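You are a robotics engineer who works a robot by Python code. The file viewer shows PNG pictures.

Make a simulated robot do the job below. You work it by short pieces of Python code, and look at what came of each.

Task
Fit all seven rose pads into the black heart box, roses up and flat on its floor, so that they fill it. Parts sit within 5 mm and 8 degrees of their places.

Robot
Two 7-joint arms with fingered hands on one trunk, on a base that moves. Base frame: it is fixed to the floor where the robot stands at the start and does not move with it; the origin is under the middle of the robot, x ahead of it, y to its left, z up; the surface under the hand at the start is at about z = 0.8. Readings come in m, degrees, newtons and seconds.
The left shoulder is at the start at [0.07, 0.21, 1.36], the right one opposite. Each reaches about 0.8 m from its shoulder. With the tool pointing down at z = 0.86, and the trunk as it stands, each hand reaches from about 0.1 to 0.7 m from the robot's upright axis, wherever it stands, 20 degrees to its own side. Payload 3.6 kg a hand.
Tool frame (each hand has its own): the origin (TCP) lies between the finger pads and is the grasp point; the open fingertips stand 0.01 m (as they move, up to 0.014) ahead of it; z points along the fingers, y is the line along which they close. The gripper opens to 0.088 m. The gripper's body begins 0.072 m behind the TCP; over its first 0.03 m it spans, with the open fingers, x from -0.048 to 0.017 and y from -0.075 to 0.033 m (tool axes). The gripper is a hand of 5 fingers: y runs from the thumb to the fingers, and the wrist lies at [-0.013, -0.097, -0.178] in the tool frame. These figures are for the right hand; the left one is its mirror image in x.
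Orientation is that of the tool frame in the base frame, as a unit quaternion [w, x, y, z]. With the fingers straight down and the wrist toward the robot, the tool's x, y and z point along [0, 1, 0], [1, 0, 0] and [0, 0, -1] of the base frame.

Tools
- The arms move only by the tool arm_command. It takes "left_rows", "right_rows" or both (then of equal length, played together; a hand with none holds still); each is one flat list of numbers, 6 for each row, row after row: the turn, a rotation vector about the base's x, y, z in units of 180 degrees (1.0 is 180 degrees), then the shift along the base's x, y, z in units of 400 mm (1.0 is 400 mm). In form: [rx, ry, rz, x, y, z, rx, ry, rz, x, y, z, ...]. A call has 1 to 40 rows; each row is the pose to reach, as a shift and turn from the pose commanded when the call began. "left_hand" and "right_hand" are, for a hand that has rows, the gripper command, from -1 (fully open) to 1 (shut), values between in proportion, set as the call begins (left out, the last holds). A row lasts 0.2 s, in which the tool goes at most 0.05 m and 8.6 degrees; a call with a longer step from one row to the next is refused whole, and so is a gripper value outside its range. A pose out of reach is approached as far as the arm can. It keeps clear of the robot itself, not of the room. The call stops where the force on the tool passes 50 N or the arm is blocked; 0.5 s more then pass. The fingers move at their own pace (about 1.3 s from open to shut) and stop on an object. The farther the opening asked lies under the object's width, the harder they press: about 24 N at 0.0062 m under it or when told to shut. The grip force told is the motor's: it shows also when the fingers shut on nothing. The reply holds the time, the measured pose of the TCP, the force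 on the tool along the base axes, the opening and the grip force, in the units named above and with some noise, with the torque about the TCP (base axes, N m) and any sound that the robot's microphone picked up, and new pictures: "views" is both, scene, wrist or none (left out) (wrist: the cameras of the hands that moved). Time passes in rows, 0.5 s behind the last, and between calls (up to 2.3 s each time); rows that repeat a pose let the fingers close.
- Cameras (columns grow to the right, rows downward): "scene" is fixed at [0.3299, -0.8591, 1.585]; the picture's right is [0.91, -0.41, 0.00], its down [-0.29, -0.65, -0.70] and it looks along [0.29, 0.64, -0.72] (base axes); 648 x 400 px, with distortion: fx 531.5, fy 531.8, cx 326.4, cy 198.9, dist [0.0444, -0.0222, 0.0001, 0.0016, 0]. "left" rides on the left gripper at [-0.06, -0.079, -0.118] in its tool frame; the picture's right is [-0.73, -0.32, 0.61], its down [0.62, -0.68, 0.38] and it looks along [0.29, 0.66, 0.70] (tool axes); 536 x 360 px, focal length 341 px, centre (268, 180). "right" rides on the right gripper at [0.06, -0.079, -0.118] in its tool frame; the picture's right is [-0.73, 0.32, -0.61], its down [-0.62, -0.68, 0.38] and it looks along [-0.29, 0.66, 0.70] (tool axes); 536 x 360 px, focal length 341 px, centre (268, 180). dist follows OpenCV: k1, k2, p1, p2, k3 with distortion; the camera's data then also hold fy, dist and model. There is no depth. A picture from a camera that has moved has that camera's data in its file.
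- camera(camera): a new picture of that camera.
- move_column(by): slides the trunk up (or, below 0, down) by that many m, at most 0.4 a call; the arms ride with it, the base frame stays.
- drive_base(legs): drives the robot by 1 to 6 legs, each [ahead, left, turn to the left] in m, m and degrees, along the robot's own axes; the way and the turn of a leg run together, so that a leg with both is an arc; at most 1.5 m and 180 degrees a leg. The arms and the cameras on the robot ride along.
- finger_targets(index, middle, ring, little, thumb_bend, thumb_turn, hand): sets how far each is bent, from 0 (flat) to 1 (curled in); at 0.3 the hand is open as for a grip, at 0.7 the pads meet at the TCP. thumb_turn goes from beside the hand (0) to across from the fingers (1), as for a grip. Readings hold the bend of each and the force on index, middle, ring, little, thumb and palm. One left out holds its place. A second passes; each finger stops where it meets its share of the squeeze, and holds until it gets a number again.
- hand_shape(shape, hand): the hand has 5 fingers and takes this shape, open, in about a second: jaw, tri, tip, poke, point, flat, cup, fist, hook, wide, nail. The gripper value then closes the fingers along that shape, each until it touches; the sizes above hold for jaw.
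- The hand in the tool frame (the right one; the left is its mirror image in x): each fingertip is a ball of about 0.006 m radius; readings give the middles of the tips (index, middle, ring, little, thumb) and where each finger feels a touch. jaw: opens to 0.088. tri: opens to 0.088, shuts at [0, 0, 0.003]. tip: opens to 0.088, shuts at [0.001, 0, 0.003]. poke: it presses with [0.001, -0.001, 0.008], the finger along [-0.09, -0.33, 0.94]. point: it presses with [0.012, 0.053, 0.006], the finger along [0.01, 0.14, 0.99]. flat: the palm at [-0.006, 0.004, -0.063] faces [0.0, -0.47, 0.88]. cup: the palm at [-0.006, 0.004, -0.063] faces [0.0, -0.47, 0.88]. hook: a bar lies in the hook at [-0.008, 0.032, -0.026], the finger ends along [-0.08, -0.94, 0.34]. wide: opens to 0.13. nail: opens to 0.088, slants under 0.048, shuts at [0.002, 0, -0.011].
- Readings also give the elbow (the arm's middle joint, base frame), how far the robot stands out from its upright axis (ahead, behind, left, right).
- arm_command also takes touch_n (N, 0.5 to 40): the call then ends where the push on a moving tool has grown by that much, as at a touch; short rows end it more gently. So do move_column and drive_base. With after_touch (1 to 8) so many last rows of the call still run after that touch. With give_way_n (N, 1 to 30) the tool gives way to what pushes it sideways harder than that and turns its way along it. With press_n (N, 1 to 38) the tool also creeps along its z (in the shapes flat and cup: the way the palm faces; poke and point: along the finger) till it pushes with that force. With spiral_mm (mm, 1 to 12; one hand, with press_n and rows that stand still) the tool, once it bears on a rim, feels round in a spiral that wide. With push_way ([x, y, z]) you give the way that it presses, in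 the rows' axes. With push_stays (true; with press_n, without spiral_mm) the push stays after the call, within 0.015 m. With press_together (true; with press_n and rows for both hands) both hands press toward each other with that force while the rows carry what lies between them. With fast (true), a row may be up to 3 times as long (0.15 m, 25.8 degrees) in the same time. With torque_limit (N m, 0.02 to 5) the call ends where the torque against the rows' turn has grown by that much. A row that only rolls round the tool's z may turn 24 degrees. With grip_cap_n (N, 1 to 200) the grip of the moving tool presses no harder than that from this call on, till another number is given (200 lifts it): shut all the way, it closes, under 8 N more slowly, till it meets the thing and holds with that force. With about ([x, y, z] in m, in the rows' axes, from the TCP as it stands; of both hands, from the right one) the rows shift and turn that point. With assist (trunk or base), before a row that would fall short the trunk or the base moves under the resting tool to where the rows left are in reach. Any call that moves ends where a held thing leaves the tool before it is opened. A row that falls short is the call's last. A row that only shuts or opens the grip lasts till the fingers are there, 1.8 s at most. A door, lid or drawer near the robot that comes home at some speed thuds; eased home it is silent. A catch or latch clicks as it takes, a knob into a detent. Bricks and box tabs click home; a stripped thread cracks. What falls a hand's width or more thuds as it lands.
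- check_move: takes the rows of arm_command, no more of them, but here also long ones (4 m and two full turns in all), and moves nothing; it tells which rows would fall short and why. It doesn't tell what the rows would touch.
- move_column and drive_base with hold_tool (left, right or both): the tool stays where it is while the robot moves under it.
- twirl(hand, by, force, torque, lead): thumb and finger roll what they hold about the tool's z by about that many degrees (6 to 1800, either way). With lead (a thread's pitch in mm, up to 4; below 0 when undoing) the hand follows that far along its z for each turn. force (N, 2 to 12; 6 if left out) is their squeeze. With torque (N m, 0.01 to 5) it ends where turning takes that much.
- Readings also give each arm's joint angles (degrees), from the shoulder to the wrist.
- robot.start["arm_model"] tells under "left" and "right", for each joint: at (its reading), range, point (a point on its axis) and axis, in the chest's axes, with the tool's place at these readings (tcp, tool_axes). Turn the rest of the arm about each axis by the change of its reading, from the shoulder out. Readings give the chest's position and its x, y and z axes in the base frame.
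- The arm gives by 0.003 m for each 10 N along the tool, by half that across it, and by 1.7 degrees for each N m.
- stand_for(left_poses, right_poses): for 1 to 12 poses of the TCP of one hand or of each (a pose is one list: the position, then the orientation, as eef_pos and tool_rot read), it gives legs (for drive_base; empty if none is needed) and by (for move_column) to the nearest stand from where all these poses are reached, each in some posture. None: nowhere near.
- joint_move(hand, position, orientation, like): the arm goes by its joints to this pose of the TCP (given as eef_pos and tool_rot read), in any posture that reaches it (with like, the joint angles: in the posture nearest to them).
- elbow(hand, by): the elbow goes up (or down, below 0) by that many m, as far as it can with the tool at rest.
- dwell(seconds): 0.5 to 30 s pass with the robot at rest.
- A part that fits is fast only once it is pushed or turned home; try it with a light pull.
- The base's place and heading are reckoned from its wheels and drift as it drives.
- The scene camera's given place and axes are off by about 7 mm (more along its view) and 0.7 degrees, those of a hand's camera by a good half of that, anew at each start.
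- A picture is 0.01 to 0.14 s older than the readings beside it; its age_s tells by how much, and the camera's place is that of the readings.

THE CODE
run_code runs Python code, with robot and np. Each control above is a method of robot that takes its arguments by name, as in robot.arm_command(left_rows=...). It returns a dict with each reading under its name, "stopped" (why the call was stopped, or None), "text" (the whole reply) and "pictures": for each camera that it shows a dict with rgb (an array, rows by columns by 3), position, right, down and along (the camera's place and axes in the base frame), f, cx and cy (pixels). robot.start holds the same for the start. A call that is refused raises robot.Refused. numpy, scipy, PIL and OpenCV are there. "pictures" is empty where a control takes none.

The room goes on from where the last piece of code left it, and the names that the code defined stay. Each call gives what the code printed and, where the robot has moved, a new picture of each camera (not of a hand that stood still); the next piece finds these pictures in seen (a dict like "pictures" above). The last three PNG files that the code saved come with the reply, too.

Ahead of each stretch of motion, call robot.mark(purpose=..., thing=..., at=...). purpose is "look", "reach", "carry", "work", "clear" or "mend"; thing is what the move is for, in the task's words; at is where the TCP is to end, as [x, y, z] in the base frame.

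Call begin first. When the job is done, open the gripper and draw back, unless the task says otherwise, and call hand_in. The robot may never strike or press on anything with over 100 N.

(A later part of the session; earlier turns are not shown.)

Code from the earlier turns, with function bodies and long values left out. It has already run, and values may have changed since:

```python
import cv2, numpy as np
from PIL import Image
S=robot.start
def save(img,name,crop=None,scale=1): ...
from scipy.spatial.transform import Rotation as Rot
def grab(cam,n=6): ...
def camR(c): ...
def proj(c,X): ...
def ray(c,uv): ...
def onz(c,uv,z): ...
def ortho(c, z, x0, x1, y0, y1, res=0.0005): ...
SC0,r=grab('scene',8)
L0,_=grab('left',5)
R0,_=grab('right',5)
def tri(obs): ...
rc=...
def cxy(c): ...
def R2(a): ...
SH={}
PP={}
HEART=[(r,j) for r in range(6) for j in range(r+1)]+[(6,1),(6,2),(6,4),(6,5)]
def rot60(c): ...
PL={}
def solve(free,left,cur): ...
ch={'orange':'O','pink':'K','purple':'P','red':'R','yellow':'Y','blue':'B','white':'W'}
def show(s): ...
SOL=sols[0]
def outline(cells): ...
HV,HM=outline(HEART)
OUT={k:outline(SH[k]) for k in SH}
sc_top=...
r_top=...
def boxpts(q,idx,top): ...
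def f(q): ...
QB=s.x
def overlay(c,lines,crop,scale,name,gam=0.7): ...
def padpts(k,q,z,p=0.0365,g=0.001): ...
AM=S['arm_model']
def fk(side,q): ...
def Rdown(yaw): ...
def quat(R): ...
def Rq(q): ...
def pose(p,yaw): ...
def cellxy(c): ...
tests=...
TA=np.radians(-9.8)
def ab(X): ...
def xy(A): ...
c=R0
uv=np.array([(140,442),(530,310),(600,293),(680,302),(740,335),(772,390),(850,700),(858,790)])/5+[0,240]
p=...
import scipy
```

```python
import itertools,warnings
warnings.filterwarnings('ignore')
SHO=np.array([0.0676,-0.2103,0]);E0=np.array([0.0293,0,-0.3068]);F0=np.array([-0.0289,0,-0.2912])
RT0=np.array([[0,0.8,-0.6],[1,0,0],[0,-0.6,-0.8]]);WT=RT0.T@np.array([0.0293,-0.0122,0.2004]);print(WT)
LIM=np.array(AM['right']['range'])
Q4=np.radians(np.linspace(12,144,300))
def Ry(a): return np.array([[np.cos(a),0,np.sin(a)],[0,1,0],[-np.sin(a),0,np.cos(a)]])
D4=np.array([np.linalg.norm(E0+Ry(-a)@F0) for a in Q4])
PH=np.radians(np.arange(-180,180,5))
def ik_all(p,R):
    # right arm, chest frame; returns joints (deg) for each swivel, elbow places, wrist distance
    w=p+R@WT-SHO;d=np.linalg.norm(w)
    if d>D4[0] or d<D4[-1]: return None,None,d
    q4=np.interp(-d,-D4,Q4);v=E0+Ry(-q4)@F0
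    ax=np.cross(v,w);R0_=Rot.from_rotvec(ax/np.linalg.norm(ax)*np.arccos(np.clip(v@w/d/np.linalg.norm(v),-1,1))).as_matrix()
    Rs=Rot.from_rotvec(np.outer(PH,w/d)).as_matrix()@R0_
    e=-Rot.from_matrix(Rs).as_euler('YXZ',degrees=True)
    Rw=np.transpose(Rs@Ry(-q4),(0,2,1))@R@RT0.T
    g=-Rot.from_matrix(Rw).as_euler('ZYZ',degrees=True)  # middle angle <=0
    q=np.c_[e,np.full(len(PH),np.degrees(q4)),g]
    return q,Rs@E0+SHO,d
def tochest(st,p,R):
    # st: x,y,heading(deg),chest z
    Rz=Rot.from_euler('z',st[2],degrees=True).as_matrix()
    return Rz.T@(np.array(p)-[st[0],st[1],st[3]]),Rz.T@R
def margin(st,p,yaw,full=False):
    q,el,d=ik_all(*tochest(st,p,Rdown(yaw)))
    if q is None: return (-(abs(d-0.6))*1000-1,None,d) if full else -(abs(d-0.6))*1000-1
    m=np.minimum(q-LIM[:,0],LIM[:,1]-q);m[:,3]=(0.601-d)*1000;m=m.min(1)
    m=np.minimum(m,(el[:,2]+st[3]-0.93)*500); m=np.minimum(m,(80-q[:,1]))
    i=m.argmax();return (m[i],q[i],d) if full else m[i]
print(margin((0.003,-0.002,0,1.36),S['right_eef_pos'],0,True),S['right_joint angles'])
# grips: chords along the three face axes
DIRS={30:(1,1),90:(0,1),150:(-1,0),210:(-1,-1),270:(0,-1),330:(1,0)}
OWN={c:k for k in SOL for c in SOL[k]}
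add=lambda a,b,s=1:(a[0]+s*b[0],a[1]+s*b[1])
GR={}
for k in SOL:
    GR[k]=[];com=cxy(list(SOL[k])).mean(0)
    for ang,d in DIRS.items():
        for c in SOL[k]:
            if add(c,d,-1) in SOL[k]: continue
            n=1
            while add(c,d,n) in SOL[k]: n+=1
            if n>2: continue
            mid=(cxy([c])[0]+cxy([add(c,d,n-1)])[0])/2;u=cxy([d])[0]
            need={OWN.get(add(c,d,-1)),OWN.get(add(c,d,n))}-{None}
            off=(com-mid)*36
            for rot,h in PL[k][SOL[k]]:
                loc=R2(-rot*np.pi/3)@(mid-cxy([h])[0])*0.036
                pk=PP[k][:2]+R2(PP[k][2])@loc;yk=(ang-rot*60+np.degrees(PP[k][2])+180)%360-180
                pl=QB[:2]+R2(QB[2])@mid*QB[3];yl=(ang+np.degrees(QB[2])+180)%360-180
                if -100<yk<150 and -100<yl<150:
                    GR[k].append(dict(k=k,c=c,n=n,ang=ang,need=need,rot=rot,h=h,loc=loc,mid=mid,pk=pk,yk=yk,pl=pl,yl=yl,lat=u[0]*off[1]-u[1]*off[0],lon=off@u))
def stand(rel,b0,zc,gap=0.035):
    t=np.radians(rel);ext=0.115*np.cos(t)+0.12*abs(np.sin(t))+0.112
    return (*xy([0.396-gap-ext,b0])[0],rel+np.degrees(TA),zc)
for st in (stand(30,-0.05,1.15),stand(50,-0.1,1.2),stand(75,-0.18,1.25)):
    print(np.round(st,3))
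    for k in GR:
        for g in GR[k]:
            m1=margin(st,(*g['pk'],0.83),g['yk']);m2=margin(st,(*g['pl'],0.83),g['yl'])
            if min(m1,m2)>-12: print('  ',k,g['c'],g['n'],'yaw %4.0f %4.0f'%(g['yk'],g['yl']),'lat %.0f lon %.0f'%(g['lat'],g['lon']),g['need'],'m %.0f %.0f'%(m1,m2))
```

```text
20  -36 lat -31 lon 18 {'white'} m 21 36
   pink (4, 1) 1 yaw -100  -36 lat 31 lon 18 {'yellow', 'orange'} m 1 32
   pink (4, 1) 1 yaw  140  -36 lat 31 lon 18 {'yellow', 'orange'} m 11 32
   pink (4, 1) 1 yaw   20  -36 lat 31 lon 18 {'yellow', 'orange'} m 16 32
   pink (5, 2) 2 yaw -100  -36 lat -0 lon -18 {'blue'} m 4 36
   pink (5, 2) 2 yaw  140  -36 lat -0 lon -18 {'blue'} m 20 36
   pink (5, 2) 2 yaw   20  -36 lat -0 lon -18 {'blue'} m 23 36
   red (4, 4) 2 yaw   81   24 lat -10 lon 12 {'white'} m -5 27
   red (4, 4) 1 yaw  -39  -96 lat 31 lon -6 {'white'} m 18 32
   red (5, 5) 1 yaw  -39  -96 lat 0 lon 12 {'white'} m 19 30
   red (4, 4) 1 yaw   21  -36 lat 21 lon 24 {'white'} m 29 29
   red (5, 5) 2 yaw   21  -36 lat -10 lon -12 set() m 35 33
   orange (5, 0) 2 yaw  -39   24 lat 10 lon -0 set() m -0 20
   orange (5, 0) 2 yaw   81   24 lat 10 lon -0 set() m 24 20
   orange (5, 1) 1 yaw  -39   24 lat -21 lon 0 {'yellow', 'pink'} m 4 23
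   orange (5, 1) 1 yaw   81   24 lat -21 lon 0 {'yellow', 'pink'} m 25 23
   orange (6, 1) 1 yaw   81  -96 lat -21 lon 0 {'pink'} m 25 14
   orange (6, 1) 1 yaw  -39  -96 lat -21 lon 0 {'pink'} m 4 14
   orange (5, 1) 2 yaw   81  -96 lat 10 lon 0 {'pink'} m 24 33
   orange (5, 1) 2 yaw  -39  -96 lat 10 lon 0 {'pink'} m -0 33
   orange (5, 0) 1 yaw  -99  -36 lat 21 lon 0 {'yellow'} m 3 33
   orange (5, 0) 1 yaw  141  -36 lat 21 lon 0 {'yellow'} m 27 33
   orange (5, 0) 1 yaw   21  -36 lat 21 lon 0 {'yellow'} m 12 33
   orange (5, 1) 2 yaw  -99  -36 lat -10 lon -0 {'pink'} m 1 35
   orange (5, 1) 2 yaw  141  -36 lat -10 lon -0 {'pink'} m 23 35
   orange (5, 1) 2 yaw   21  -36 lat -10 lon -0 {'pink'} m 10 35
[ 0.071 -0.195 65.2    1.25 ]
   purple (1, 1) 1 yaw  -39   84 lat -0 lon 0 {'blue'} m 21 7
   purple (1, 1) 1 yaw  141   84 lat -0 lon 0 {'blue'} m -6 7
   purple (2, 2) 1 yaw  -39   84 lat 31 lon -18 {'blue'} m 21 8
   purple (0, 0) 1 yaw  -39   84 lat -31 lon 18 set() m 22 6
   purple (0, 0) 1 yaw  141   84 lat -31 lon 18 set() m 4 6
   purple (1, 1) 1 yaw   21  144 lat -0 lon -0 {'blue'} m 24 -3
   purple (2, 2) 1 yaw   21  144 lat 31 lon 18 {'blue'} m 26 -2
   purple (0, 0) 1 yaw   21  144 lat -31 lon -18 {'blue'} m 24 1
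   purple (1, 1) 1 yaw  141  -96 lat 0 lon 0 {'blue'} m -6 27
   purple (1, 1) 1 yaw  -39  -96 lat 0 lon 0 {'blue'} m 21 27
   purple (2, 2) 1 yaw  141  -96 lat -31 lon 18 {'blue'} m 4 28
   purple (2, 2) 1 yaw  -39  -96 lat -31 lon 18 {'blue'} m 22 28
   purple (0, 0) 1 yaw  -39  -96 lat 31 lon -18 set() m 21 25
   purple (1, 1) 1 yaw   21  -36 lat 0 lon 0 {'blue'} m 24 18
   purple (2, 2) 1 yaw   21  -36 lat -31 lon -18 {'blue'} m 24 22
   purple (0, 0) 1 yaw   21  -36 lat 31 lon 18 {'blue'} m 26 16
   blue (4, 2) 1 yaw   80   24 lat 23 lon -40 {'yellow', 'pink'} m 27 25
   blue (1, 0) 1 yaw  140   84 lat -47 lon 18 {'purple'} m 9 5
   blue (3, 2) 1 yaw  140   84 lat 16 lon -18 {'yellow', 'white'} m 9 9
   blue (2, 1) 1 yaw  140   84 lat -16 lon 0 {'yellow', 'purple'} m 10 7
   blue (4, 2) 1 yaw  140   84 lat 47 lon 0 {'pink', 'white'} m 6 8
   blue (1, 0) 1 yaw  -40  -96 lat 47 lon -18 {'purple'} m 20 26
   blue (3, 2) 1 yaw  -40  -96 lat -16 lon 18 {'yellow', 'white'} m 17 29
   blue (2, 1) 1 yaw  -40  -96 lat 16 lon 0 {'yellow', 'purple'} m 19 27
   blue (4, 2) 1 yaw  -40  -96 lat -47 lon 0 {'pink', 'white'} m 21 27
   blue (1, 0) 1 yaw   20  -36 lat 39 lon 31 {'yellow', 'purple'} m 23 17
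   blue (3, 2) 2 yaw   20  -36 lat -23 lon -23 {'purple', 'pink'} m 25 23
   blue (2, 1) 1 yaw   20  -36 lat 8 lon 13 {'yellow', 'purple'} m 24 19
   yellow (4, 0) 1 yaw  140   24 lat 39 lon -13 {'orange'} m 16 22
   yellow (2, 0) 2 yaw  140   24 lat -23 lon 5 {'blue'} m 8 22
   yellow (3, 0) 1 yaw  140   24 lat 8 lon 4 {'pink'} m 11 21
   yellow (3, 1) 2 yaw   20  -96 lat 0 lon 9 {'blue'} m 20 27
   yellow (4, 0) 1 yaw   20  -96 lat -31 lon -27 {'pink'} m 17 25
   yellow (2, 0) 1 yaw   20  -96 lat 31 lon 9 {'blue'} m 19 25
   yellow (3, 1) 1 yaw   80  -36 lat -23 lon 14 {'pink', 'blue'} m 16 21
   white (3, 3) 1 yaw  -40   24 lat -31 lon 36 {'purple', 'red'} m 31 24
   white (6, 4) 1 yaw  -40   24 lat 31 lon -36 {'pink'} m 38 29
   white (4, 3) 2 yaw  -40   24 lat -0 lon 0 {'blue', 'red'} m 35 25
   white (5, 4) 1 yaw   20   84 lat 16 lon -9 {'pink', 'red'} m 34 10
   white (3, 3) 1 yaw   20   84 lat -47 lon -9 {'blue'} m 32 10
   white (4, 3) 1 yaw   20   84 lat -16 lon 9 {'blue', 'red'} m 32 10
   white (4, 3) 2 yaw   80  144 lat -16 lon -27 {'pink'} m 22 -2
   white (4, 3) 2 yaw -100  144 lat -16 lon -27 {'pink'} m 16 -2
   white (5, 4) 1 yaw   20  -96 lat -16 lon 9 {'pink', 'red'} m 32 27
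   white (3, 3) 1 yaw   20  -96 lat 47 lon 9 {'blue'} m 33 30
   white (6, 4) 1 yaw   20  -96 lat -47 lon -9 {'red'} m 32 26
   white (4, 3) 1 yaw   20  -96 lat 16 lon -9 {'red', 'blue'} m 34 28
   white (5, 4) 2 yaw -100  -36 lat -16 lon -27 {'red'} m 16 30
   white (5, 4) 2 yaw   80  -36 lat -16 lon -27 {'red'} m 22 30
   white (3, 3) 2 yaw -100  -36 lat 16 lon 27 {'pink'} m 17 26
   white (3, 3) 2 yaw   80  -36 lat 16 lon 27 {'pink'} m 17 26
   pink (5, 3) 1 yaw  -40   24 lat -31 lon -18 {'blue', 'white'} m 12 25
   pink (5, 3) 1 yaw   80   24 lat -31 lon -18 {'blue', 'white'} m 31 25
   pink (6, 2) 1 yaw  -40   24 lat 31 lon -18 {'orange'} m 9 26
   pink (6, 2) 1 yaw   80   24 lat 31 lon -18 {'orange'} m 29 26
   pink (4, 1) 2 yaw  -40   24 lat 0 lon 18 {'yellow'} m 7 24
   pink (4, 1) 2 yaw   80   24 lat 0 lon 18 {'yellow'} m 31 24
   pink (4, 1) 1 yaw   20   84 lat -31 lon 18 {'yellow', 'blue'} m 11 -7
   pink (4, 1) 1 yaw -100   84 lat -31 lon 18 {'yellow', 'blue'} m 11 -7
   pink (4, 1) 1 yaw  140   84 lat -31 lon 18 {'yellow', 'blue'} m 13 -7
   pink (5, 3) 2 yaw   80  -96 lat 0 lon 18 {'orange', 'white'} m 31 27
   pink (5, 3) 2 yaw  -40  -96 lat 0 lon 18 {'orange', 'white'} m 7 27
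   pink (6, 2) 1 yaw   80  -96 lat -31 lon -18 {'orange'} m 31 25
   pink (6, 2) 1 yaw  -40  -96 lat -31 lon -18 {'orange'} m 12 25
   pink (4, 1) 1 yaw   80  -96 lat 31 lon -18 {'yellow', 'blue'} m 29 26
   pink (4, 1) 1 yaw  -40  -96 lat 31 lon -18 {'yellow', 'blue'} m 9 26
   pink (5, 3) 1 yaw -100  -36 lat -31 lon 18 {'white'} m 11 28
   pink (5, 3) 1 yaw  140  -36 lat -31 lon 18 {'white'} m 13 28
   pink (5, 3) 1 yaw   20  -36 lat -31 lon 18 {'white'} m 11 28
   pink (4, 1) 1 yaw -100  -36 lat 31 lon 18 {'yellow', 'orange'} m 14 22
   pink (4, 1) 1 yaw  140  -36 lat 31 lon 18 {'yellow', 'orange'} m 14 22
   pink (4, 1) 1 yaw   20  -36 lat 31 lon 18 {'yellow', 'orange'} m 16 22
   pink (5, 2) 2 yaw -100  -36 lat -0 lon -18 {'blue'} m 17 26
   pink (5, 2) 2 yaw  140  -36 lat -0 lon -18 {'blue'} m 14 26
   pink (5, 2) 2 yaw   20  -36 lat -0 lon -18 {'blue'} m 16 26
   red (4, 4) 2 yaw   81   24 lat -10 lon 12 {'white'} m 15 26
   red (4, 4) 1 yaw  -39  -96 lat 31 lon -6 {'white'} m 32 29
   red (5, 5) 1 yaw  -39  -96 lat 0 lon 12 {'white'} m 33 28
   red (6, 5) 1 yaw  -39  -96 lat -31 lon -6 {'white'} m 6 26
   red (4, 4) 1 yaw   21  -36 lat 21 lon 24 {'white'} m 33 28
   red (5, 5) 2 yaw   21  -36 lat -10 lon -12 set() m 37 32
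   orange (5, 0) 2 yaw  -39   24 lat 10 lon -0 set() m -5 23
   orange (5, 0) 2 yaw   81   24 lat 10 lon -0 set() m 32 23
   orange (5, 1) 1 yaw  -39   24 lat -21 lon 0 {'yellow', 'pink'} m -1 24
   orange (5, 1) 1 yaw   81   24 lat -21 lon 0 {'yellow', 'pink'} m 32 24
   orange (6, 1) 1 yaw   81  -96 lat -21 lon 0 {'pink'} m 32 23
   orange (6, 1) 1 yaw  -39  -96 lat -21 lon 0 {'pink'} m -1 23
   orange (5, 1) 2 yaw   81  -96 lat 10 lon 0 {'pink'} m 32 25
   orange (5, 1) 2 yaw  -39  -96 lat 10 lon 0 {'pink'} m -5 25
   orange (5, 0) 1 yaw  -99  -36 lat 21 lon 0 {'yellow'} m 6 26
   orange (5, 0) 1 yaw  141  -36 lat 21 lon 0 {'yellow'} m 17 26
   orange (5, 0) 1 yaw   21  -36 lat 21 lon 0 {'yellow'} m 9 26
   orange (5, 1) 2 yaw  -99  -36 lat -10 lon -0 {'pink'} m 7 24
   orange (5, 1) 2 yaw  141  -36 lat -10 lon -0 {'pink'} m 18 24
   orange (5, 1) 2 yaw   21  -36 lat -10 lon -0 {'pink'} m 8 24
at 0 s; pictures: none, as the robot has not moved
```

```python
from scipy.ndimage import map_coordinates, gaussian_filter1d
def T4(R=np.eye(3),t=(0,0,0)):
    T=np.eye(4);T[:3,:3]=R;T[:3,3]=t;return T
def Tp(x,y,z,a): 
    T=np.eye(4);T[:2,:2]=R2(a);T[:3,3]=(x,y,z);return T
def T6(v): return T4(Rot.from_rotvec(v[3:]).as_matrix(),v[:3])
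def ap(T,X): return np.atleast_2d(X)@T[:3,:3].T+T[:3,3]
inv=np.linalg.inv
# parameters, priors
PAR={'scene':np.zeros(6),'left':np.zeros(6),'right':np.zeros(6),'st0':np.zeros(3),
     'p':np.array([0.036]),'g':np.array([0.0008]),'h':np.array([0.02]),'ch':np.array([0.0008]),'zb':np.array([0.812]),
     'box':QB[:3].copy(),'zf':np.array([0.81]),'hr':np.array([0.0177]),'gw':np.array([0.0004])}
for k in SH: PAR['b_'+k]=PP[k].copy()
PRI={'scene':(np.zeros(6),np.array([.005,.005,.008,.008,.008,.008])),'left':(np.zeros(6),np.array([.003,.003,.004,.005,.005,.005])),'right':(np.zeros(6),np.array([.003,.003,.004,.005,.005,.005])),
     'ch':(np.array([0.0008]),np.array([0.0005]))}
VIEWS={}
def addview(name,kind,c,rd,state,stand=None,masks=(),boxkey='box'):
    v=dict(name=name,kind=kind,c=c,state=dict(state),stand=stand,masks=list(masks),pts=[],E=None,boxkey=boxkey,rd=rd)
    v['Tc']=T4(camR(c).T,c['position'])
    v['Tt']=T4(Rq(rd['right_tool_rot']),rd['right_eef_pos'])
    v['img']=np.mean(c['all'],0) if 'all' in c else c['rgb'].astype(np.float32)
    VIEWS[name]=v
    if kind!='scene': PAR['n_'+name]=np.zeros(6);PRI['n_'+name]=(np.zeros(6),np.array([.0004]*3+[.0012]*3))
    return v
def Tstand(v,P): 
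    if v['stand'] is None: return np.eye(4)
    s=P[v['stand']];return Tp(s[0],s[1],0,s[2])
def Ttool(v,P):
    T=Tstand(v,P)@v['Tt']
    return T@T6(P['n_'+v['name']]) if v['kind']=='right' else T
def Tcam(v,P):
    if v['kind']=='scene': return v['Tc']@T6(P['scene'])
    if v['kind']=='left': return Tstand(v,P)@v['Tc']@T6(P['left'])
    return Ttool(v,P)@inv(v['Tt'])@v['Tc']@T6(P['right'])
def camof(v,P=None):
    T=Tcam(v,P or PAR);c=dict(v['c']);c.update(position=T[:3,3],right=T[:3,0],down=T[:3,1],along=T[:3,2]);return c
def Tbox(P,key='box'): b=P[key];return Tp(b[0],b[1],P['zf'][0],b[2])
def Tobj(v,o,P):
    if o=='box': return Tbox(P,v['boxkey'])
    if o=='tool': return Ttool(v,P)
    if o=='world': return np.eye(4)
    key=v['state'][o];q=P[key]
    if key[0]=='b': return Tp(q[0],q[1],P['zb'][0],q[2])
    if key[0]=='x': return Tbox(P,v['boxkey'])@Tp(q[0],q[1],0,q[2])
    if key[0]=='h': return Ttool(v,P)@HREF[key]@T6(q)
HREF={}
# a model point: unit-pitch xy, inset direction, level (0 bottom, 1 top of the side, 2 top face's edge)
def local(o,U,M,lev,P):
    if o=='box': return np.c_[U*P['p'][0]-M*P['gw'][0],lev*P['hr'][0]]
    g=P['g'][0]+P['ch'][0]*(lev>1.5);z=np.where(lev>1.5,P['h'][0],np.minimum(lev,1)*(P['h'][0]-P['ch'][0]))
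    return np.c_[U*P['p'][0]+M*g[:,None],z]
HN=np.array([[np.cos(a),np.sin(a)] for a in np.radians([30,90,150,210,270,330])]);HD=[DIRS[a] for a in (30,90,150,210,270,330)]
RING=sorted({add(c,d) for c in HEART for d in HD}-set(HEART))
def convex_hit(o,D,N,b):
    den=D@N.T;num=b-N@o
    with np.errstate(all='ignore'): t=num/den
    t0=np.where(den<0,t,-np.inf).max(1);t1=np.where(den>0,t,np.inf).min(1)
    return np.where((t0<t1)&(t0>0),t0,np.inf)
A12=np.array([[np.cos(a),np.sin(a)] for a in np.arange(12)*np.pi/6])
def cast(v,uv,P):
    c=camof(v,P);D=ray(c,uv);best=np.full(len(D),np.inf);lab=np.array(['bg']*len(D),dtype=object);p=P['p'][0]
    def upd(t,l):
        m=t<best;best[m]=t[m];lab[m]=l
    N=np.r_[np.c_[HN,np.zeros(6)],[[0,0,1],[0,0,-1]]]
    for o in ['box']+list(v['state']):
        Ti=inv(Tobj(v,o,P));o_=ap(Ti,c['position'])[0];D_=D@Ti[:3,:3].T
        cells=RING if o=='box' else SH[o];g=P['gw'][0] if o=='box' else P['g'][0];h=P['hr'][0] if o=='box' else P['h'][0]
        for ce in cells:
            C=cxy([ce])[0]*p
            b=np.r_[HN@C+p/2-np.array([0 if add(ce,d) in cells else g for d in HD]),h,0]
            upd(convex_hit(o_,D_,N,b),o)
            if o!='box':
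                Nr=np.r_[np.c_[A12,np.zeros(12)],np.c_[A12,np.ones(12)],np.c_[A12,-np.ones(12)],[[0,0,1],[0,0,-1]]]
                b=np.r_[A12@C+0.0168,A12@C+0.0168+h+0.009,A12@C+0.0168-h-0.004,h+0.015,-h]
                upd(convex_hit(o_,D_,Nr,b),'rose')
    if v['masks']:
        H,W=v['img'].shape[:2];m=np.zeros((H,W),np.uint8)
        for pl in v['masks']: cv2.fillPoly(m,[np.array(pl,np.int32)],1)
        mm=m[np.clip(uv[:,1].astype(int),0,H-1),np.clip(uv[:,0].astype(int),0,W-1)]>0;lab[mm]='hand';best[mm]=0
    return lab,best
def samples(o,n=5):
    V,M=(HV,HM) if o=='box' else OUT[o];out=[]
    for i in range(len(V)):
        j=(i+1)%len(V)
        for lev in ((0,1) if o=='box' else (0,1,2)):
            for t in np.linspace(0.17,0.83,n): 
                out.append([*(V[i]*(1-t)+V[j]*t),*(M[i]*(1-t)+M[j]*t),lev,*(V[j]-V[i]),0,0])
        for t in np.linspace(0.2,0.8,n-1): out.append([*V[i],*M[i],t,0,0,1,1])
    return np.array(out)
SAM={o:samples(o) for o in ['box']+list(SH)}
def find_edges(v,rng=2.5,P=None,objs=None,inner=True):
    P=P or PAR;c=camof(v,P);H,W=v['img'].shape[:2];E={}
    for o in objs or ['box']+list(v['state']):
        s=SAM[o];T=Tobj(v,o,P);Xl=local(o,s[:,:2],s[:,2:4],s[:,4],P);X=ap(T,Xl)
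        ok=(X-c['position'])@c['along']>0.03
        uv=proj(c,X);t=proj(c,X+s[:,5:8]@T[:3,:3].T*1e-3)-uv;t/=np.linalg.norm(t,axis=1,keepdims=True);n=np.c_[-t[:,1],t[:,0]]
        ok&=(uv[:,0]>4)&(uv[:,0]<W-4)&(uv[:,1]>4)&(uv[:,1]<H-4)
        if not ok.any(): continue
        s,X,uv,n,t,Xl=s[ok],X[ok],uv[ok],n[ok],t[ok],Xl[ok];d=np.linalg.norm(X-c['position'],axis=1)
        l0,d0=cast(v,uv,P);la,da=cast(v,uv+n*0.5,P);lb,db=cast(v,uv-n*0.5,P);lA,dA=cast(v,uv+n*2.2,P);lB,dB=cast(v,uv-n*2.2,P)
        vis=d0>d-0.0015
        ina=(la==o)&(abs(da-d)<0.006);inb=(lb==o)&(abs(db-d)<0.006)
        good=lambda l,l2,dd:(l==l2)&(l!='hand')&(l!='rose')&(l!=o)&(dd>d-0.002)
        sil=vis&((ina&(lA==o)&good(lb,lB,db))|(inb&(lB==o)&good(la,lA,da)))
        if o!='box': 
            # facing of the side decides which top edge is the outline
            nl=np.c_[s[:,6],-s[:,5],0*d]@T[:3,:3].T;face=((c['position']-X)*nl).sum(1)>0
            sil&=~((s[:,8]==0)&(s[:,4]==2)); sil&=~((s[:,8]==0)&(s[:,4]==1)&face)
            oth=np.where(ina,lb,la);sil&=(oth=='bg')|(oth=='box')
            inn=vis&(s[:,8]==0)&(s[:,4]==1)&face&(lA==o)&(lB==o)&inner
        else:
            inn=vis&(s[:,4]==1)&(s[:,8]==0)&ina&inb&(lA==o)&(lB==o)&(abs(dA-d)<0.02)&(abs(dB-d)<0.02)&inner
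        use=sil|inn
        if not use.any(): continue
        s,uv,n,t,inn=s[use],uv[use],n[use],t[use],inn[use]
        k=np.arange(-rng-1.5,rng+1.51,0.25);prof=0
        for w in (-0.7,0,0.7):
            q=uv[:,None]+n[:,None]*k[None,:,None]+t[:,None]*w-0.5
            prof=prof+np.stack([map_coordinates(v['img'][...,ci],[q[...,1],q[...,0]],order=3,mode='nearest') for ci in range(3)],-1)/3
        G=gaussian_filter1d(prof,1.6,axis=1,order=1)*4
        mag=np.linalg.norm(G,axis=2);mid=abs(k)<=rng
        i=np.where(mid[None],mag*np.exp(-0.5*(k/(rng*1.2))**2),0).argmax(1);ar=np.arange(len(i))
        for _ in range(2): i=np.clip(i+(mag[ar,np.minimum(i+1,len(k)-1)]>mag[ar,i])*1-(mag[ar,i-1]>mag[ar,i])*1,1,len(k)-2)
        a,b,cc=mag[ar,i-1],mag[ar,i],mag[ar,i+1];pk=(b>=a)&(b>=cc)&(b>2.5)
        off=k[i]+0.25*0.5*(a-cc)/np.minimum(a-2*b+cc,-1e-6)
        w=np.clip(b/12,0.25,1)*np.where(inn,0.5,1)
        if pk.any(): E[o]=dict(s=s[pk],uv=(uv+n*off[:,None])[pk],n=n[pk],w=w[pk],inn=inn[pk])
    if objs and v['E']: v['E']={**{o:e for o,e in v['E'].items() if o not in objs},**E}
    else: v['E']=E
def vres(v,P):
    c=camof(v,P);out=[np.zeros(0)]
    for o,e in (v['E'] or {}).items():
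        s=e['s'];uv=proj(c,ap(Tobj(v,o,P),local(o,s[:,:2],s[:,2:4],s[:,4],P)))
        out.append(((uv-e['uv'])*e['n']).sum(1)*e['w']/0.5)
    for o,fn,uv,sig in v['pts']:
        out.append((proj(c,ap(Tobj(v,o,P),fn(P)))-uv).ravel()/sig)
    return np.concatenate(out)
class Track(dict):
    def __getitem__(s,k): s.used.add(k);return dict.__getitem__(s,k)
def adjust(views,free,iters=6,verbose=True):
    views=[VIEWS[n] for n in views];free=list(dict.fromkeys(free));idx={};n=0
    for k in free: idx[k]=n;n+=len(PAR[k])
    for it in range(iters):
        Hs=np.zeros((n,n));gr=np.zeros(n);rms={}
        for v in views:
            P=Track(PAR);P.used=set();r=vres(v,P)
            if not len(r): continue
            w=1/(1+(r/1.2)**2);rms[v['name']]=(len(r),round(float(np.median(abs(r))*0.74),2));cols=[];J=[]
            for k in P.used&set(free):
                for j in range(len(PAR[k])):
                    Q=dict(PAR);Q[k]=PAR[k].copy();Q[k][j]+=1e-6;J.append((vres(v,Q)-r)/1e-6);cols.append(idx[k]+j)
            if not cols: continue
            J=np.array(J).T;Hs[np.ix_(cols,cols)]+=J.T@(J*w[:,None]);gr[cols]+=J.T@(w*r)
        for k in free:
            sl=slice(idx[k],idx[k]+len(PAR[k]))
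            if k in PRI: m,sg=PRI[k];Hs[sl,sl]+=np.diag(1/sg**2);gr[sl]+=(PAR[k]-m)/sg**2
            else: Hs[sl,sl]+=np.eye(len(PAR[k]))/0.05**2
        dx=-np.linalg.solve(Hs,gr)
        for k in free: PAR[k]=PAR[k]+dx[idx[k]:idx[k]+len(PAR[k])]
        if abs(dx).max()<5e-6: break
    sd=np.sqrt(np.diag(inv(Hs)));SD.update({k:sd[idx[k]:idx[k]+len(PAR[k])] for k in free})
    if verbose: print(rms)
SD={}
def report(keys):
    for k in keys: print(k,np.round(PAR[k]*1000,2),'+-',np.round(SD.get(k,0)*1000,2))
def draw(vn,crop=None,scale=2.5,name=None,gam=0.7,extra=(),model=True):
    v=VIEWS[vn];c=camof(v);H,W=v['img'].shape[:2];crop=crop or (0,0,W,H)
    im=overlay(c,list(extra),crop,scale,None,gam);to=lambda uv:(np.array(uv)-crop[:2])*scale-0.5
    if model:
      for o in ['box']+list(v['state']):
        V,M=(HV,HM) if o=='box' else OUT[o]
        for lev in (0,1):
            t=np.linspace(0,1,9)[:,None,None];U=(V*(1-t)+np.roll(V,-1,0)*t).transpose(1,0,2).reshape(-1,2);MM=(M*(1-t)+np.roll(M,-1,0)*t).transpose(1,0,2).reshape(-1,2)
            X=ap(Tobj(v,o,PAR),local(o,U,MM,np.full(len(U),lev),PAR));uv=proj(c,X);ok=((X-c['position'])@c['along']>0.03)&(abs(uv)<2000).all(1)
            uv[~ok]=0;l,d=cast(v,uv,PAR);ok&=d>np.linalg.norm(X-c['position'],axis=1)-0.0015;q=(to(uv)*16).astype(int)
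            for i in range(len(q)-1):
                if ok[i] and ok[i+1]: cv2.line(im,tuple(q[i].tolist()),tuple(q[i+1].tolist()),(0,255,255) if lev==0 else (255,255,0),1,cv2.LINE_AA,4)
      for o,e in (v['E'] or {}).items():
        for p in to(e['uv']): cv2.circle(im,tuple((p*16).astype(int).tolist()),22,(255,0,0),-1,cv2.LINE_AA,4)
      for pl in v['masks']: cv2.polylines(im,[to(pl).astype(np.int32)],True,(255,0,255),1)
    if name: Image.fromarray(im).save(name)
    return im
ST={k:'b_'+k for k in SH}
vs=addview('s0','scene',SC0,S,ST,masks=[[(0,150),(110,155),(200,212),(245,228),(264,240),(268,275),(240,275),(190,295),(0,300)]])
vl=addview('l0','left',L0,S,ST,'st0');vr=addview('r0','right',R0,S,ST,'st0',masks=[[(270,165),(290,142),(330,128),(380,100),(536,140),(536,360),(190,360),(290,260),(310,210),(272,185)]])
def nearest_pt(v,o,uv,lev,shift=(0,0),sig=1.0):
    V,M=(HV,HM) if o=='box' else OUT[o];c=camof(v)
    q=proj(c,ap(Tobj(v,o,PAR),local(o,V,M,np.full(len(V),lev),PAR)))+shift;i=np.linalg.norm(q-uv,axis=1).argmin()
    v['pts'].append((o,lambda P,i=i:local(o,V[[i]],M[[i]],np.array([lev]),P),np.array(uv,float),sig))
for i,uv in r_top.items(): nearest_pt(vr,'box',np.array(uv)/6+(170,10),1,(5,-2))
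for i,uv in sc_top.items(): nearest_pt(vs,'box',np.array(uv)/6+(325,210),1)
for uv in [(748,232),(665,345),(522,340),(497,575),(415,682)]: nearest_pt(vl,'pink',np.array(uv)/6+(320,160),0,(-3,-6))
for uv in [(340,365),(490,322),(585,195),(758,140)]: nearest_pt(vl,'white',np.array(uv)/8+(380,0),0,(-2,-5))
for uv in [(700,785),(1020,872)]: nearest_pt(vl,'blue',np.array(uv)/8+(380,0),0,(-1,-5))
for k in rc:
    for ce,uv in zip(SH[k],rc[k]): vs['pts'].append((k,lambda P,ce=ce:np.r_[cxy([ce])[0]*P['p'][0],0.028],np.array(uv)/5+(200,100),1.0))
PRI['zb']=(np.array([0.812]),np.array([0.01]))
pads=['b_'+k for k in SH]
adjust(['s0','l0','r0'],['scene','left','right','zb','zf','box']+pads,10)
for v in (vs,vl,vr): v['pts']=[]
for rng in (3,2,1.5,1.5):
    for v in (vs,vl,vr): find_edges(v,rng)
    adjust(['s0','l0','r0'],['scene','left','right','zb','zf','box']+pads+(['p','g','h','hr','gw'] if rng<3 else []))
report(['scene','left','right','zb','zf','box','p','g','h','hr','gw']+pads)
draw('s0',(210,100,520,360),4.5,'a.png');draw('l0',(280,0,536,360),3.5,'b.png');draw('r0',(0,0,350,190),4,'c.png');
```

```text
{'s0': (124, 0.14), 'l0': (22, 0.14), 'r0': (40, 0.23)}
{'s0': (561, 0.31), 'l0': (300, 0.34), 'r0': (290, 0.24)}
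{'s0': (564, 0.25), 'l0': (309, 0.26), 'r0': (290, 0.22)}
{'s0': (562, 0.25), 'l0': (313, 0.26), 'r0': (284, 0.22)}
{'s0': (562, 0.25), 'l0': (314, 0.27), 'r0': (284, 0.22)}
scene [ 4.63  0.74 -0.73  4.64  0.28  9.76] +- [3.23 2.53 5.78 1.4  2.73 2.31]
left [ 1.53  1.52 -1.35  7.63 -9.08 -1.79] +- [2.41 2.27 2.88 2.87 3.07 2.57]
right [-0.03 -1.68 -1.42 -5.83 -4.76 -1.46] +- [2.18 2.24 2.49 2.28 1.84 2.4 ]
zb [810.99] +- [3.53]
zf [813.24] +- [3.48]
box [ 597.81 -430.63 -109.04] +- [2.78 2.45 3.08]
p [36.04] +- [0.28]
g [0.72] +- [0.09]
h [22.13] +- [0.27]
hr [18.63] +- [0.26]
gw [0.34] +- [0.11]
b_orange [ 518.84    4.95 -172.64] +- [2.71 3.   8.7 ]
b_pink [ 649.38  -10.58 -172.03] +- [3.22 2.98 4.12]
b_purple [ 751.51  -37.33 -176.69] +- [3.78 2.94 5.5 ]
b_red [ 832.26  -47.21 -174.26] +- [4.29 3.   6.36]
b_yellow [ 549.47 -174.42 -168.65] +- [2.64 2.3  6.61]
b_blue [ 665.32 -204.19 -174.32] +- [3.17 2.31 4.86]
b_white [ 791.86 -208.02 -176.95] +- [3.91 2.46 5.45]
at 0 s; pictures: a.png, b.png, c.png
```

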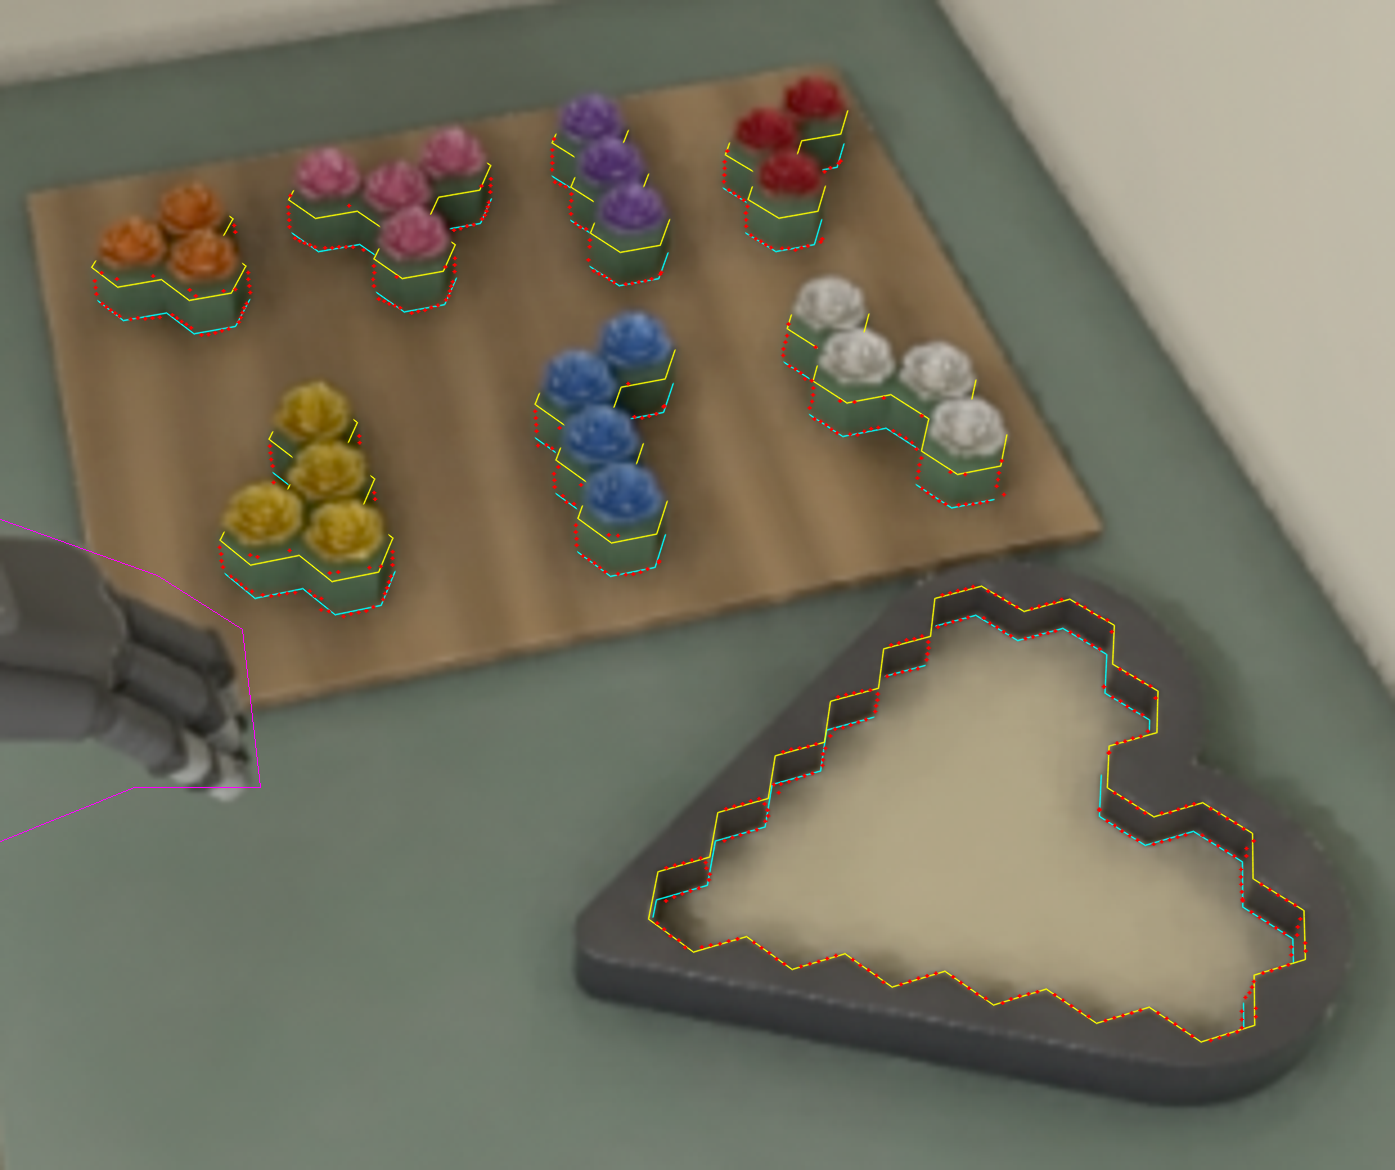

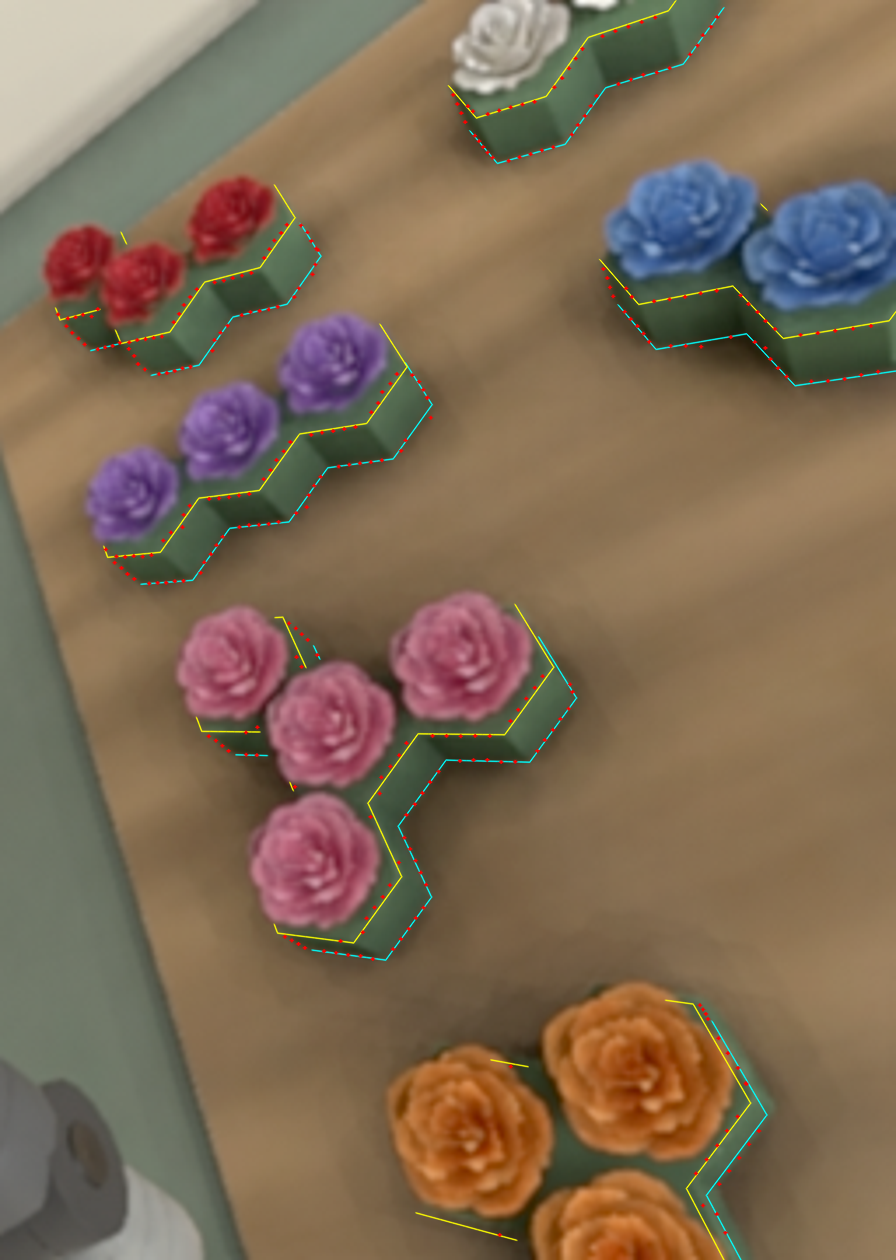

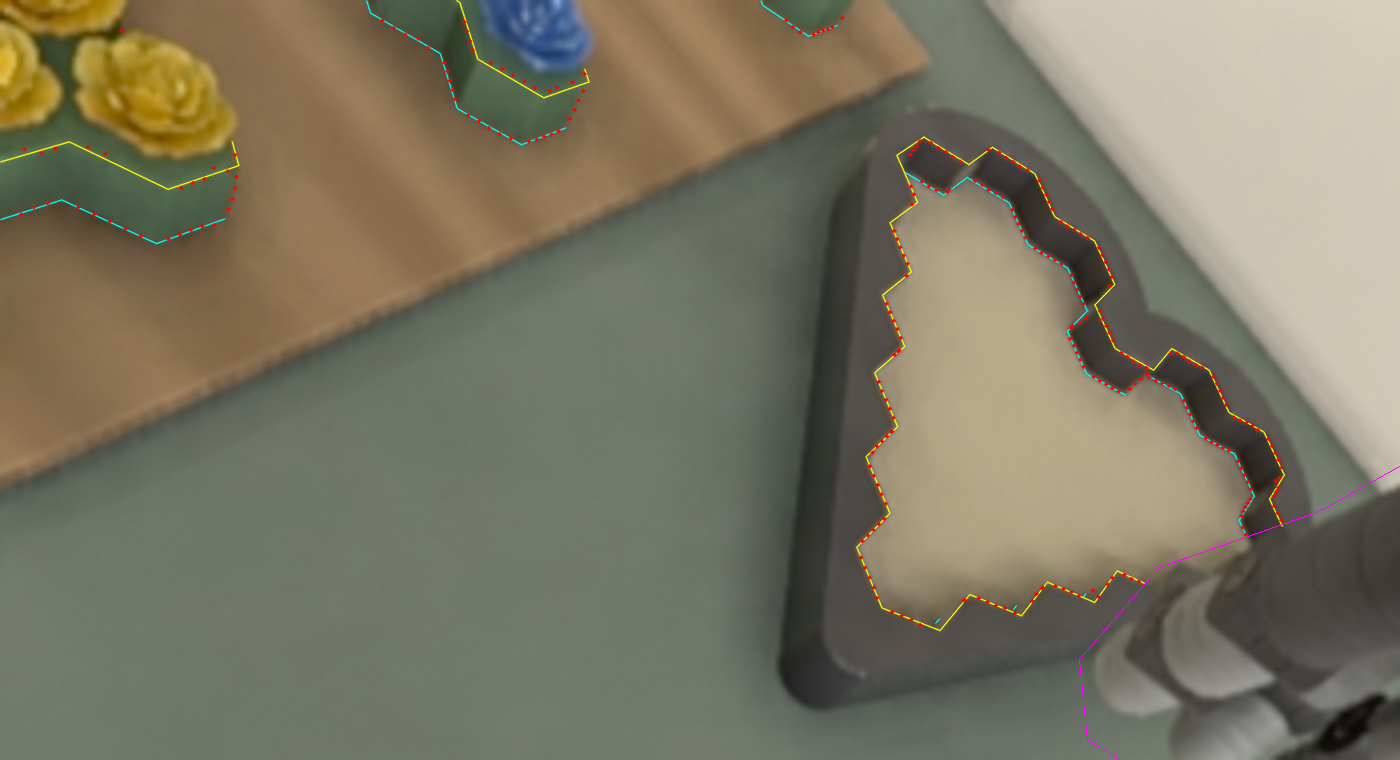

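```python
def refresh():
    for k in GR:
        for g in GR[k]:
            b=PAR['b_'+k];g['pk']=b[:2]+R2(b[2])@g['loc'];g['yk']=(g['ang']-g['rot']*60+np.degrees(b[2])+180)%360-180
            B=PAR['box'];g['pl']=B[:2]+R2(B[2])@g['mid']*0.036;g['yl']=(g['ang']+np.degrees(B[2])+180)%360-180
refresh()
def gcost(g): return (g['lat']/12)**2+(g['lon']/30)**2+abs(g['yk']-g['yl'])/60+(max(abs(g['yk']-20),abs(g['yl']))/70)**2
def plan(st,mm):
    ok={}
    for k in GR:
        ok[k]=[]
        for g in GR[k]:
            if abs(g['yk']-g['yl'])>130 or abs(g['lat'])>35: continue
            m=min(margin(st,(*g['pk'],0.83),g['yk']),margin(st,(*g['pl'],0.83),g['yl']))
            if m>=mm: ok[k].append((gcost(g),m,g))
        ok[k].sort(key=lambda x:x[0])
    best=None
    for o in itertools.permutations(GR):
        tot=0;sel=[]
        for i,k in enumerate(o):
            c=next((x for x in ok[k] if not x[2]['need']&set(o[:i])),None)
            if c is None: break
            tot+=c[0];sel.append(c)
        else:
            if best is None or tot<best[0]-1e-9: best=(tot,sel)
    return best
for rel,b0 in ((40,-0.08),(50,-0.1),(50,-0.15),(60,-0.13),(60,-0.18),(75,-0.18)):
    for zc in (1.12,1.2):
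        b=plan(stand(rel,b0,zc),14)
        print(rel,b0,zc,None if b is None else (round(b[0],1),' '.join('%s%s%d/%d(%d)m%d'%(ch[g['k']],''.join(map(str,g['c'])),g['yk'],g['yl'],g['lat'],m) for c,m,g in b[1])))
```

```text
40 -0.08 1.12 None
40 -0.08 1.2 None
50 -0.1 1.12 None
50 -0.1 1.2 (np.float64(35.0), 'P1119/-36(0)m24 W43-40/23(0)m22 B4280/23(23)m18 Y4020/-96(-31)m14 K6280/23(31)m21 R5520/-36(-10)m33 O5080/23(10)m18')
50 -0.15 1.12 None
50 -0.15 1.2 None
60 -0.13 1.12 None
60 -0.13 1.2 (np.float64(35.0), 'P1119/-36(0)m20 W43-40/23(0)m25 B4280/23(23)m20 Y4020/-96(-31)m14 K6280/23(31)m25 R5520/-36(-10)m28 O5080/23(10)m24')
60 -0.18 1.12 None
60 -0.18 1.2 None
75 -0.18 1.12 None
75 -0.18 1.2 (np.float64(37.3), 'Y3180/-36(-23)m17 W43-40/23(0)m20 B3220/-36(-23)m19 P00-40/-96(31)m20 K6280/23(31)m20 R5520/-36(-10)m32 O5080/23(10)m19')
at 0 s; pictures: none, as the robot has not moved
```

```python
def getg(k,c,yk,yl): return min([g for g in GR[k] if g['c']==c],key=lambda g:abs(g['yk']-yk)+abs(g['yl']-yl))
CAND=[('purple',(1,1),20,-36),('white',(4,3),-40,24),('blue',(4,2),80,24),('yellow',(3,0),140,24),('yellow',(4,0),20,-96),('pink',(6,2),80,24),('red',(5,5),20,-36),('orange',(5,0),80,24),('pink',(5,3),80,-96),('white',(5,4),80,-36)]
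for rel,b0 in ((55,-0.12),(62,-0.14)):
  for zc in (1.2,1.24,1.28):
    st=stand(rel,b0,zc);o=[]
    for c in CAND:
        g=getg(*c);o.append('%s %d/%d'%(ch[c[0]],margin(st,(*g['pk'],0.835),g['yk']),margin(st,(*g['pl'],0.835),g['yl'])))
    print(np.round(st,3),' '.join(o))
st=stand(58,-0.13,1.22);print(st)
def body(side,q,st):
    p,R,pts,ax=fk(side,q);m=-1 if side=='left' else 1
    X=np.array([pts[3],pts[5],p,p+R@[0,0.06,0],p+R@[0.06*m,-0.079,-0.118],p+R@[-0.048*m,0.035,-0.07]])
    W=X@Rot.from_euler('z',st[2],degrees=True).as_matrix().T+[st[0],st[1],st[3]]
    return X,np.c_[ab(W),W[:,2]],R
for q in ((-25,4,-30,105,-5,-55,25),(-35,4,-30,110,-5,-55,25)):
    X,W,R=body('left',q,st);print(q,'\n',np.c_[X,W].round(3))
    q0=np.array(S['left_joint angles'])
    print('path',[fk('left',q0+(np.array(q)-q0)*t)[0].round(2).tolist() for t in (0.25,0.5,0.75)])
```

```text
[ 0.063 -0.133 45.2    1.2  ] P 21/26 W 25/27 B 20/26 Y 7/21 Y 13/33 K 26/23 R 30/35 O 24/22 K 23/32 W 16/36
[ 0.063 -0.133 45.2    1.24 ] P 25/25 W 25/31 B 21/29 Y 9/25 Y 17/32 K 28/22 R 30/35 O 27/13 K 27/30 W 19/37
[ 0.063 -0.133 45.2    1.28 ] P 30/26 W 27/34 B 26/34 Y 11/30 Y 21/32 K 32/5 R 13/35 O 32/-4 K 31/29 W 4/38
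[ 0.064 -0.153 52.2    1.2  ] P 19/23 W 29/24 B 20/22 Y 9/19 Y 13/32 K 24/26 R 29/36 O 23/23 K 24/32 W 15/35
[ 0.064 -0.153 52.2    1.24 ] P 24/23 W 29/28 B 24/26 Y 12/22 Y 17/31 K 27/28 R 32/36 O 28/19 K 26/30 W 18/35
[ 0.064 -0.153 52.2    1.28 ] P 28/24 W 30/32 B 26/30 Y 14/26 Y 21/30 K 31/12 R 24/38 O 32/2 K 31/29 W 14/36
(np.float64(0.06290707447982799), np.float64(-0.14279100244452658), np.float64(48.2), 1.22)
(-25, 4, -30, 105, -5, -55, 25) 
 [[-0.039  0.219 -0.289 -0.12  -0.047  0.931]
 [ 0.204  0.071 -0.361  0.134  0.081  0.859]
 [ 0.246  0.004 -0.547  0.213  0.081  0.673]
 [ 0.303 -0.006 -0.562  0.252  0.124  0.658]
 [ 0.196 -0.014 -0.403  0.202  0.029  0.817]
 [ 0.304  0.059 -0.502  0.197  0.159  0.718]]
path [[0.5, 0.01, -0.43], [0.42, 0.01, -0.49], [0.34, 0.01, -0.53]]
(-35, 4, -30, 110, -5, -55, 25) 
 [[-0.087  0.219 -0.266 -0.146 -0.088  0.954]
 [ 0.15   0.072 -0.356  0.104  0.035  0.864]
 [ 0.175 -0.002 -0.543  0.18   0.017  0.677]
 [ 0.23  -0.012 -0.562  0.219  0.059  0.658]
 [ 0.14  -0.015 -0.393  0.173 -0.02   0.827]
 [ 0.236  0.056 -0.506  0.164  0.099  0.714]]
path [[0.49, 0.01, -0.44], [0.39, 0.01, -0.5], [0.28, 0.0, -0.53]]
at 0 s; pictures: none, as the robot has not moved
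```

```python
QL=(-35,4,-30,128,-5,-62,25)
q0=np.array(S['left_joint angles'])
print('path',[fk('left',q0+(np.array(QL)-q0)*t)[0].round(2).tolist() for t in (0.25,0.5,0.75,1)])
print(np.c_[body('left',QL,st)[:2]].round(3))
gP=getg('purple',(1,1),20,-36)
robot.mark(purpose='reach',thing='purple rose pad',at=[float(gP['pk'][0]),float(gP['pk'][1]),0.833])
r=robot.drive_base(legs=[[0.05,-0.15,0]]);print(r['text'])
```

```text
path [[0.49, 0.01, -0.41], [0.4, -0.0, -0.45], [0.31, -0.0, -0.46], [0.23, -0.0, -0.44]]
[[-0.087  0.219 -0.266 -0.146 -0.088  0.954]
 [ 0.173  0.085 -0.268  0.106  0.061  0.952]
 [ 0.232 -0.002 -0.441  0.211  0.065  0.779]
 [ 0.291 -0.011 -0.451  0.249  0.111  0.769]
 [ 0.173 -0.006 -0.299  0.183  0.014  0.921]
 [ 0.283  0.062 -0.4    0.184  0.143  0.82 ]]
t: 2.0
left_eef_pos: [0.6236, -0.1358, 1.005]
left_tool_rot: [-0.002, 0.706, 0.708, 0.001]
left_ft_force: [-0.4, 0.4, -0.5]
left_ft_torque: [0.01, -0.01, -0.01]
left_gripper_width: 0.0875
left_grasp_force: 0.1
left_shape: jaw
left_bend: [0.3, 0.3, 0.3, 0.3, 0.3, 0.97]
left_finger forces: [0.0, 0.1, 0.0, 0.1, 0.0, 0.0]
left_fingertips: [[-0.0055, 0.0492, 0.002], [0.0092, 0.0503, 0.0028], [0.0241, 0.0495, 0.0002], [0.0359, 0.0477, -0.0167], [-0.0002, -0.05, 0.0007]]
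left_joint angles: [28.4, -3.1, -31.2, 86.0, -7.2, -80.3, 31.8]
left_elbow: [0.2884, 0.0341, 1.1026]
right_eef_pos: [0.4286, -0.5808, 1.028]
right_tool_rot: [-0.003, 0.706, 0.708, 0.001]
right_ft_force: [-0.5, 0.7, 0.6]
right_ft_torque: [0.0, 0.0, 0.0]
right_gripper_width: 0.0876
right_grasp_force: 0.0
right_shape: jaw
right_bend: [0.3, 0.3, 0.3, 0.3, 0.3, 0.97]
right_finger forces: [0.0, 0.0, 0.0, 0.0, 0.1, 0.1]
right_fingertips: [[0.0051, 0.0484, 0.002], [-0.0088, 0.0504, 0.0034], [-0.0235, 0.0498, -0.0003], [-0.0361, 0.0478, -0.0157], [-0.0005, -0.0496, 0.0006]]
right_joint angles: [-41.1, 57.4, 29.5, 120.6, 52.6, -53.0, 14.5]
right_elbow: [0.0367, -0.6243, 1.2257]
trunk travel left (down, up): [-0.896, 0.044]
robot x, y, heading: [0.0525, -0.1457, 0.3]
stands out: [0.637, 0.267, 0.267, 0.55]
chest position: [0.0534, -0.1522, 1.3605]
chest axes: [[1.0, 0.002, -0.0022], [-0.002, 1.0, 0.003], [0.0022, -0.003, 1.0]]
at 2 s; pictures: scene, right, left
```

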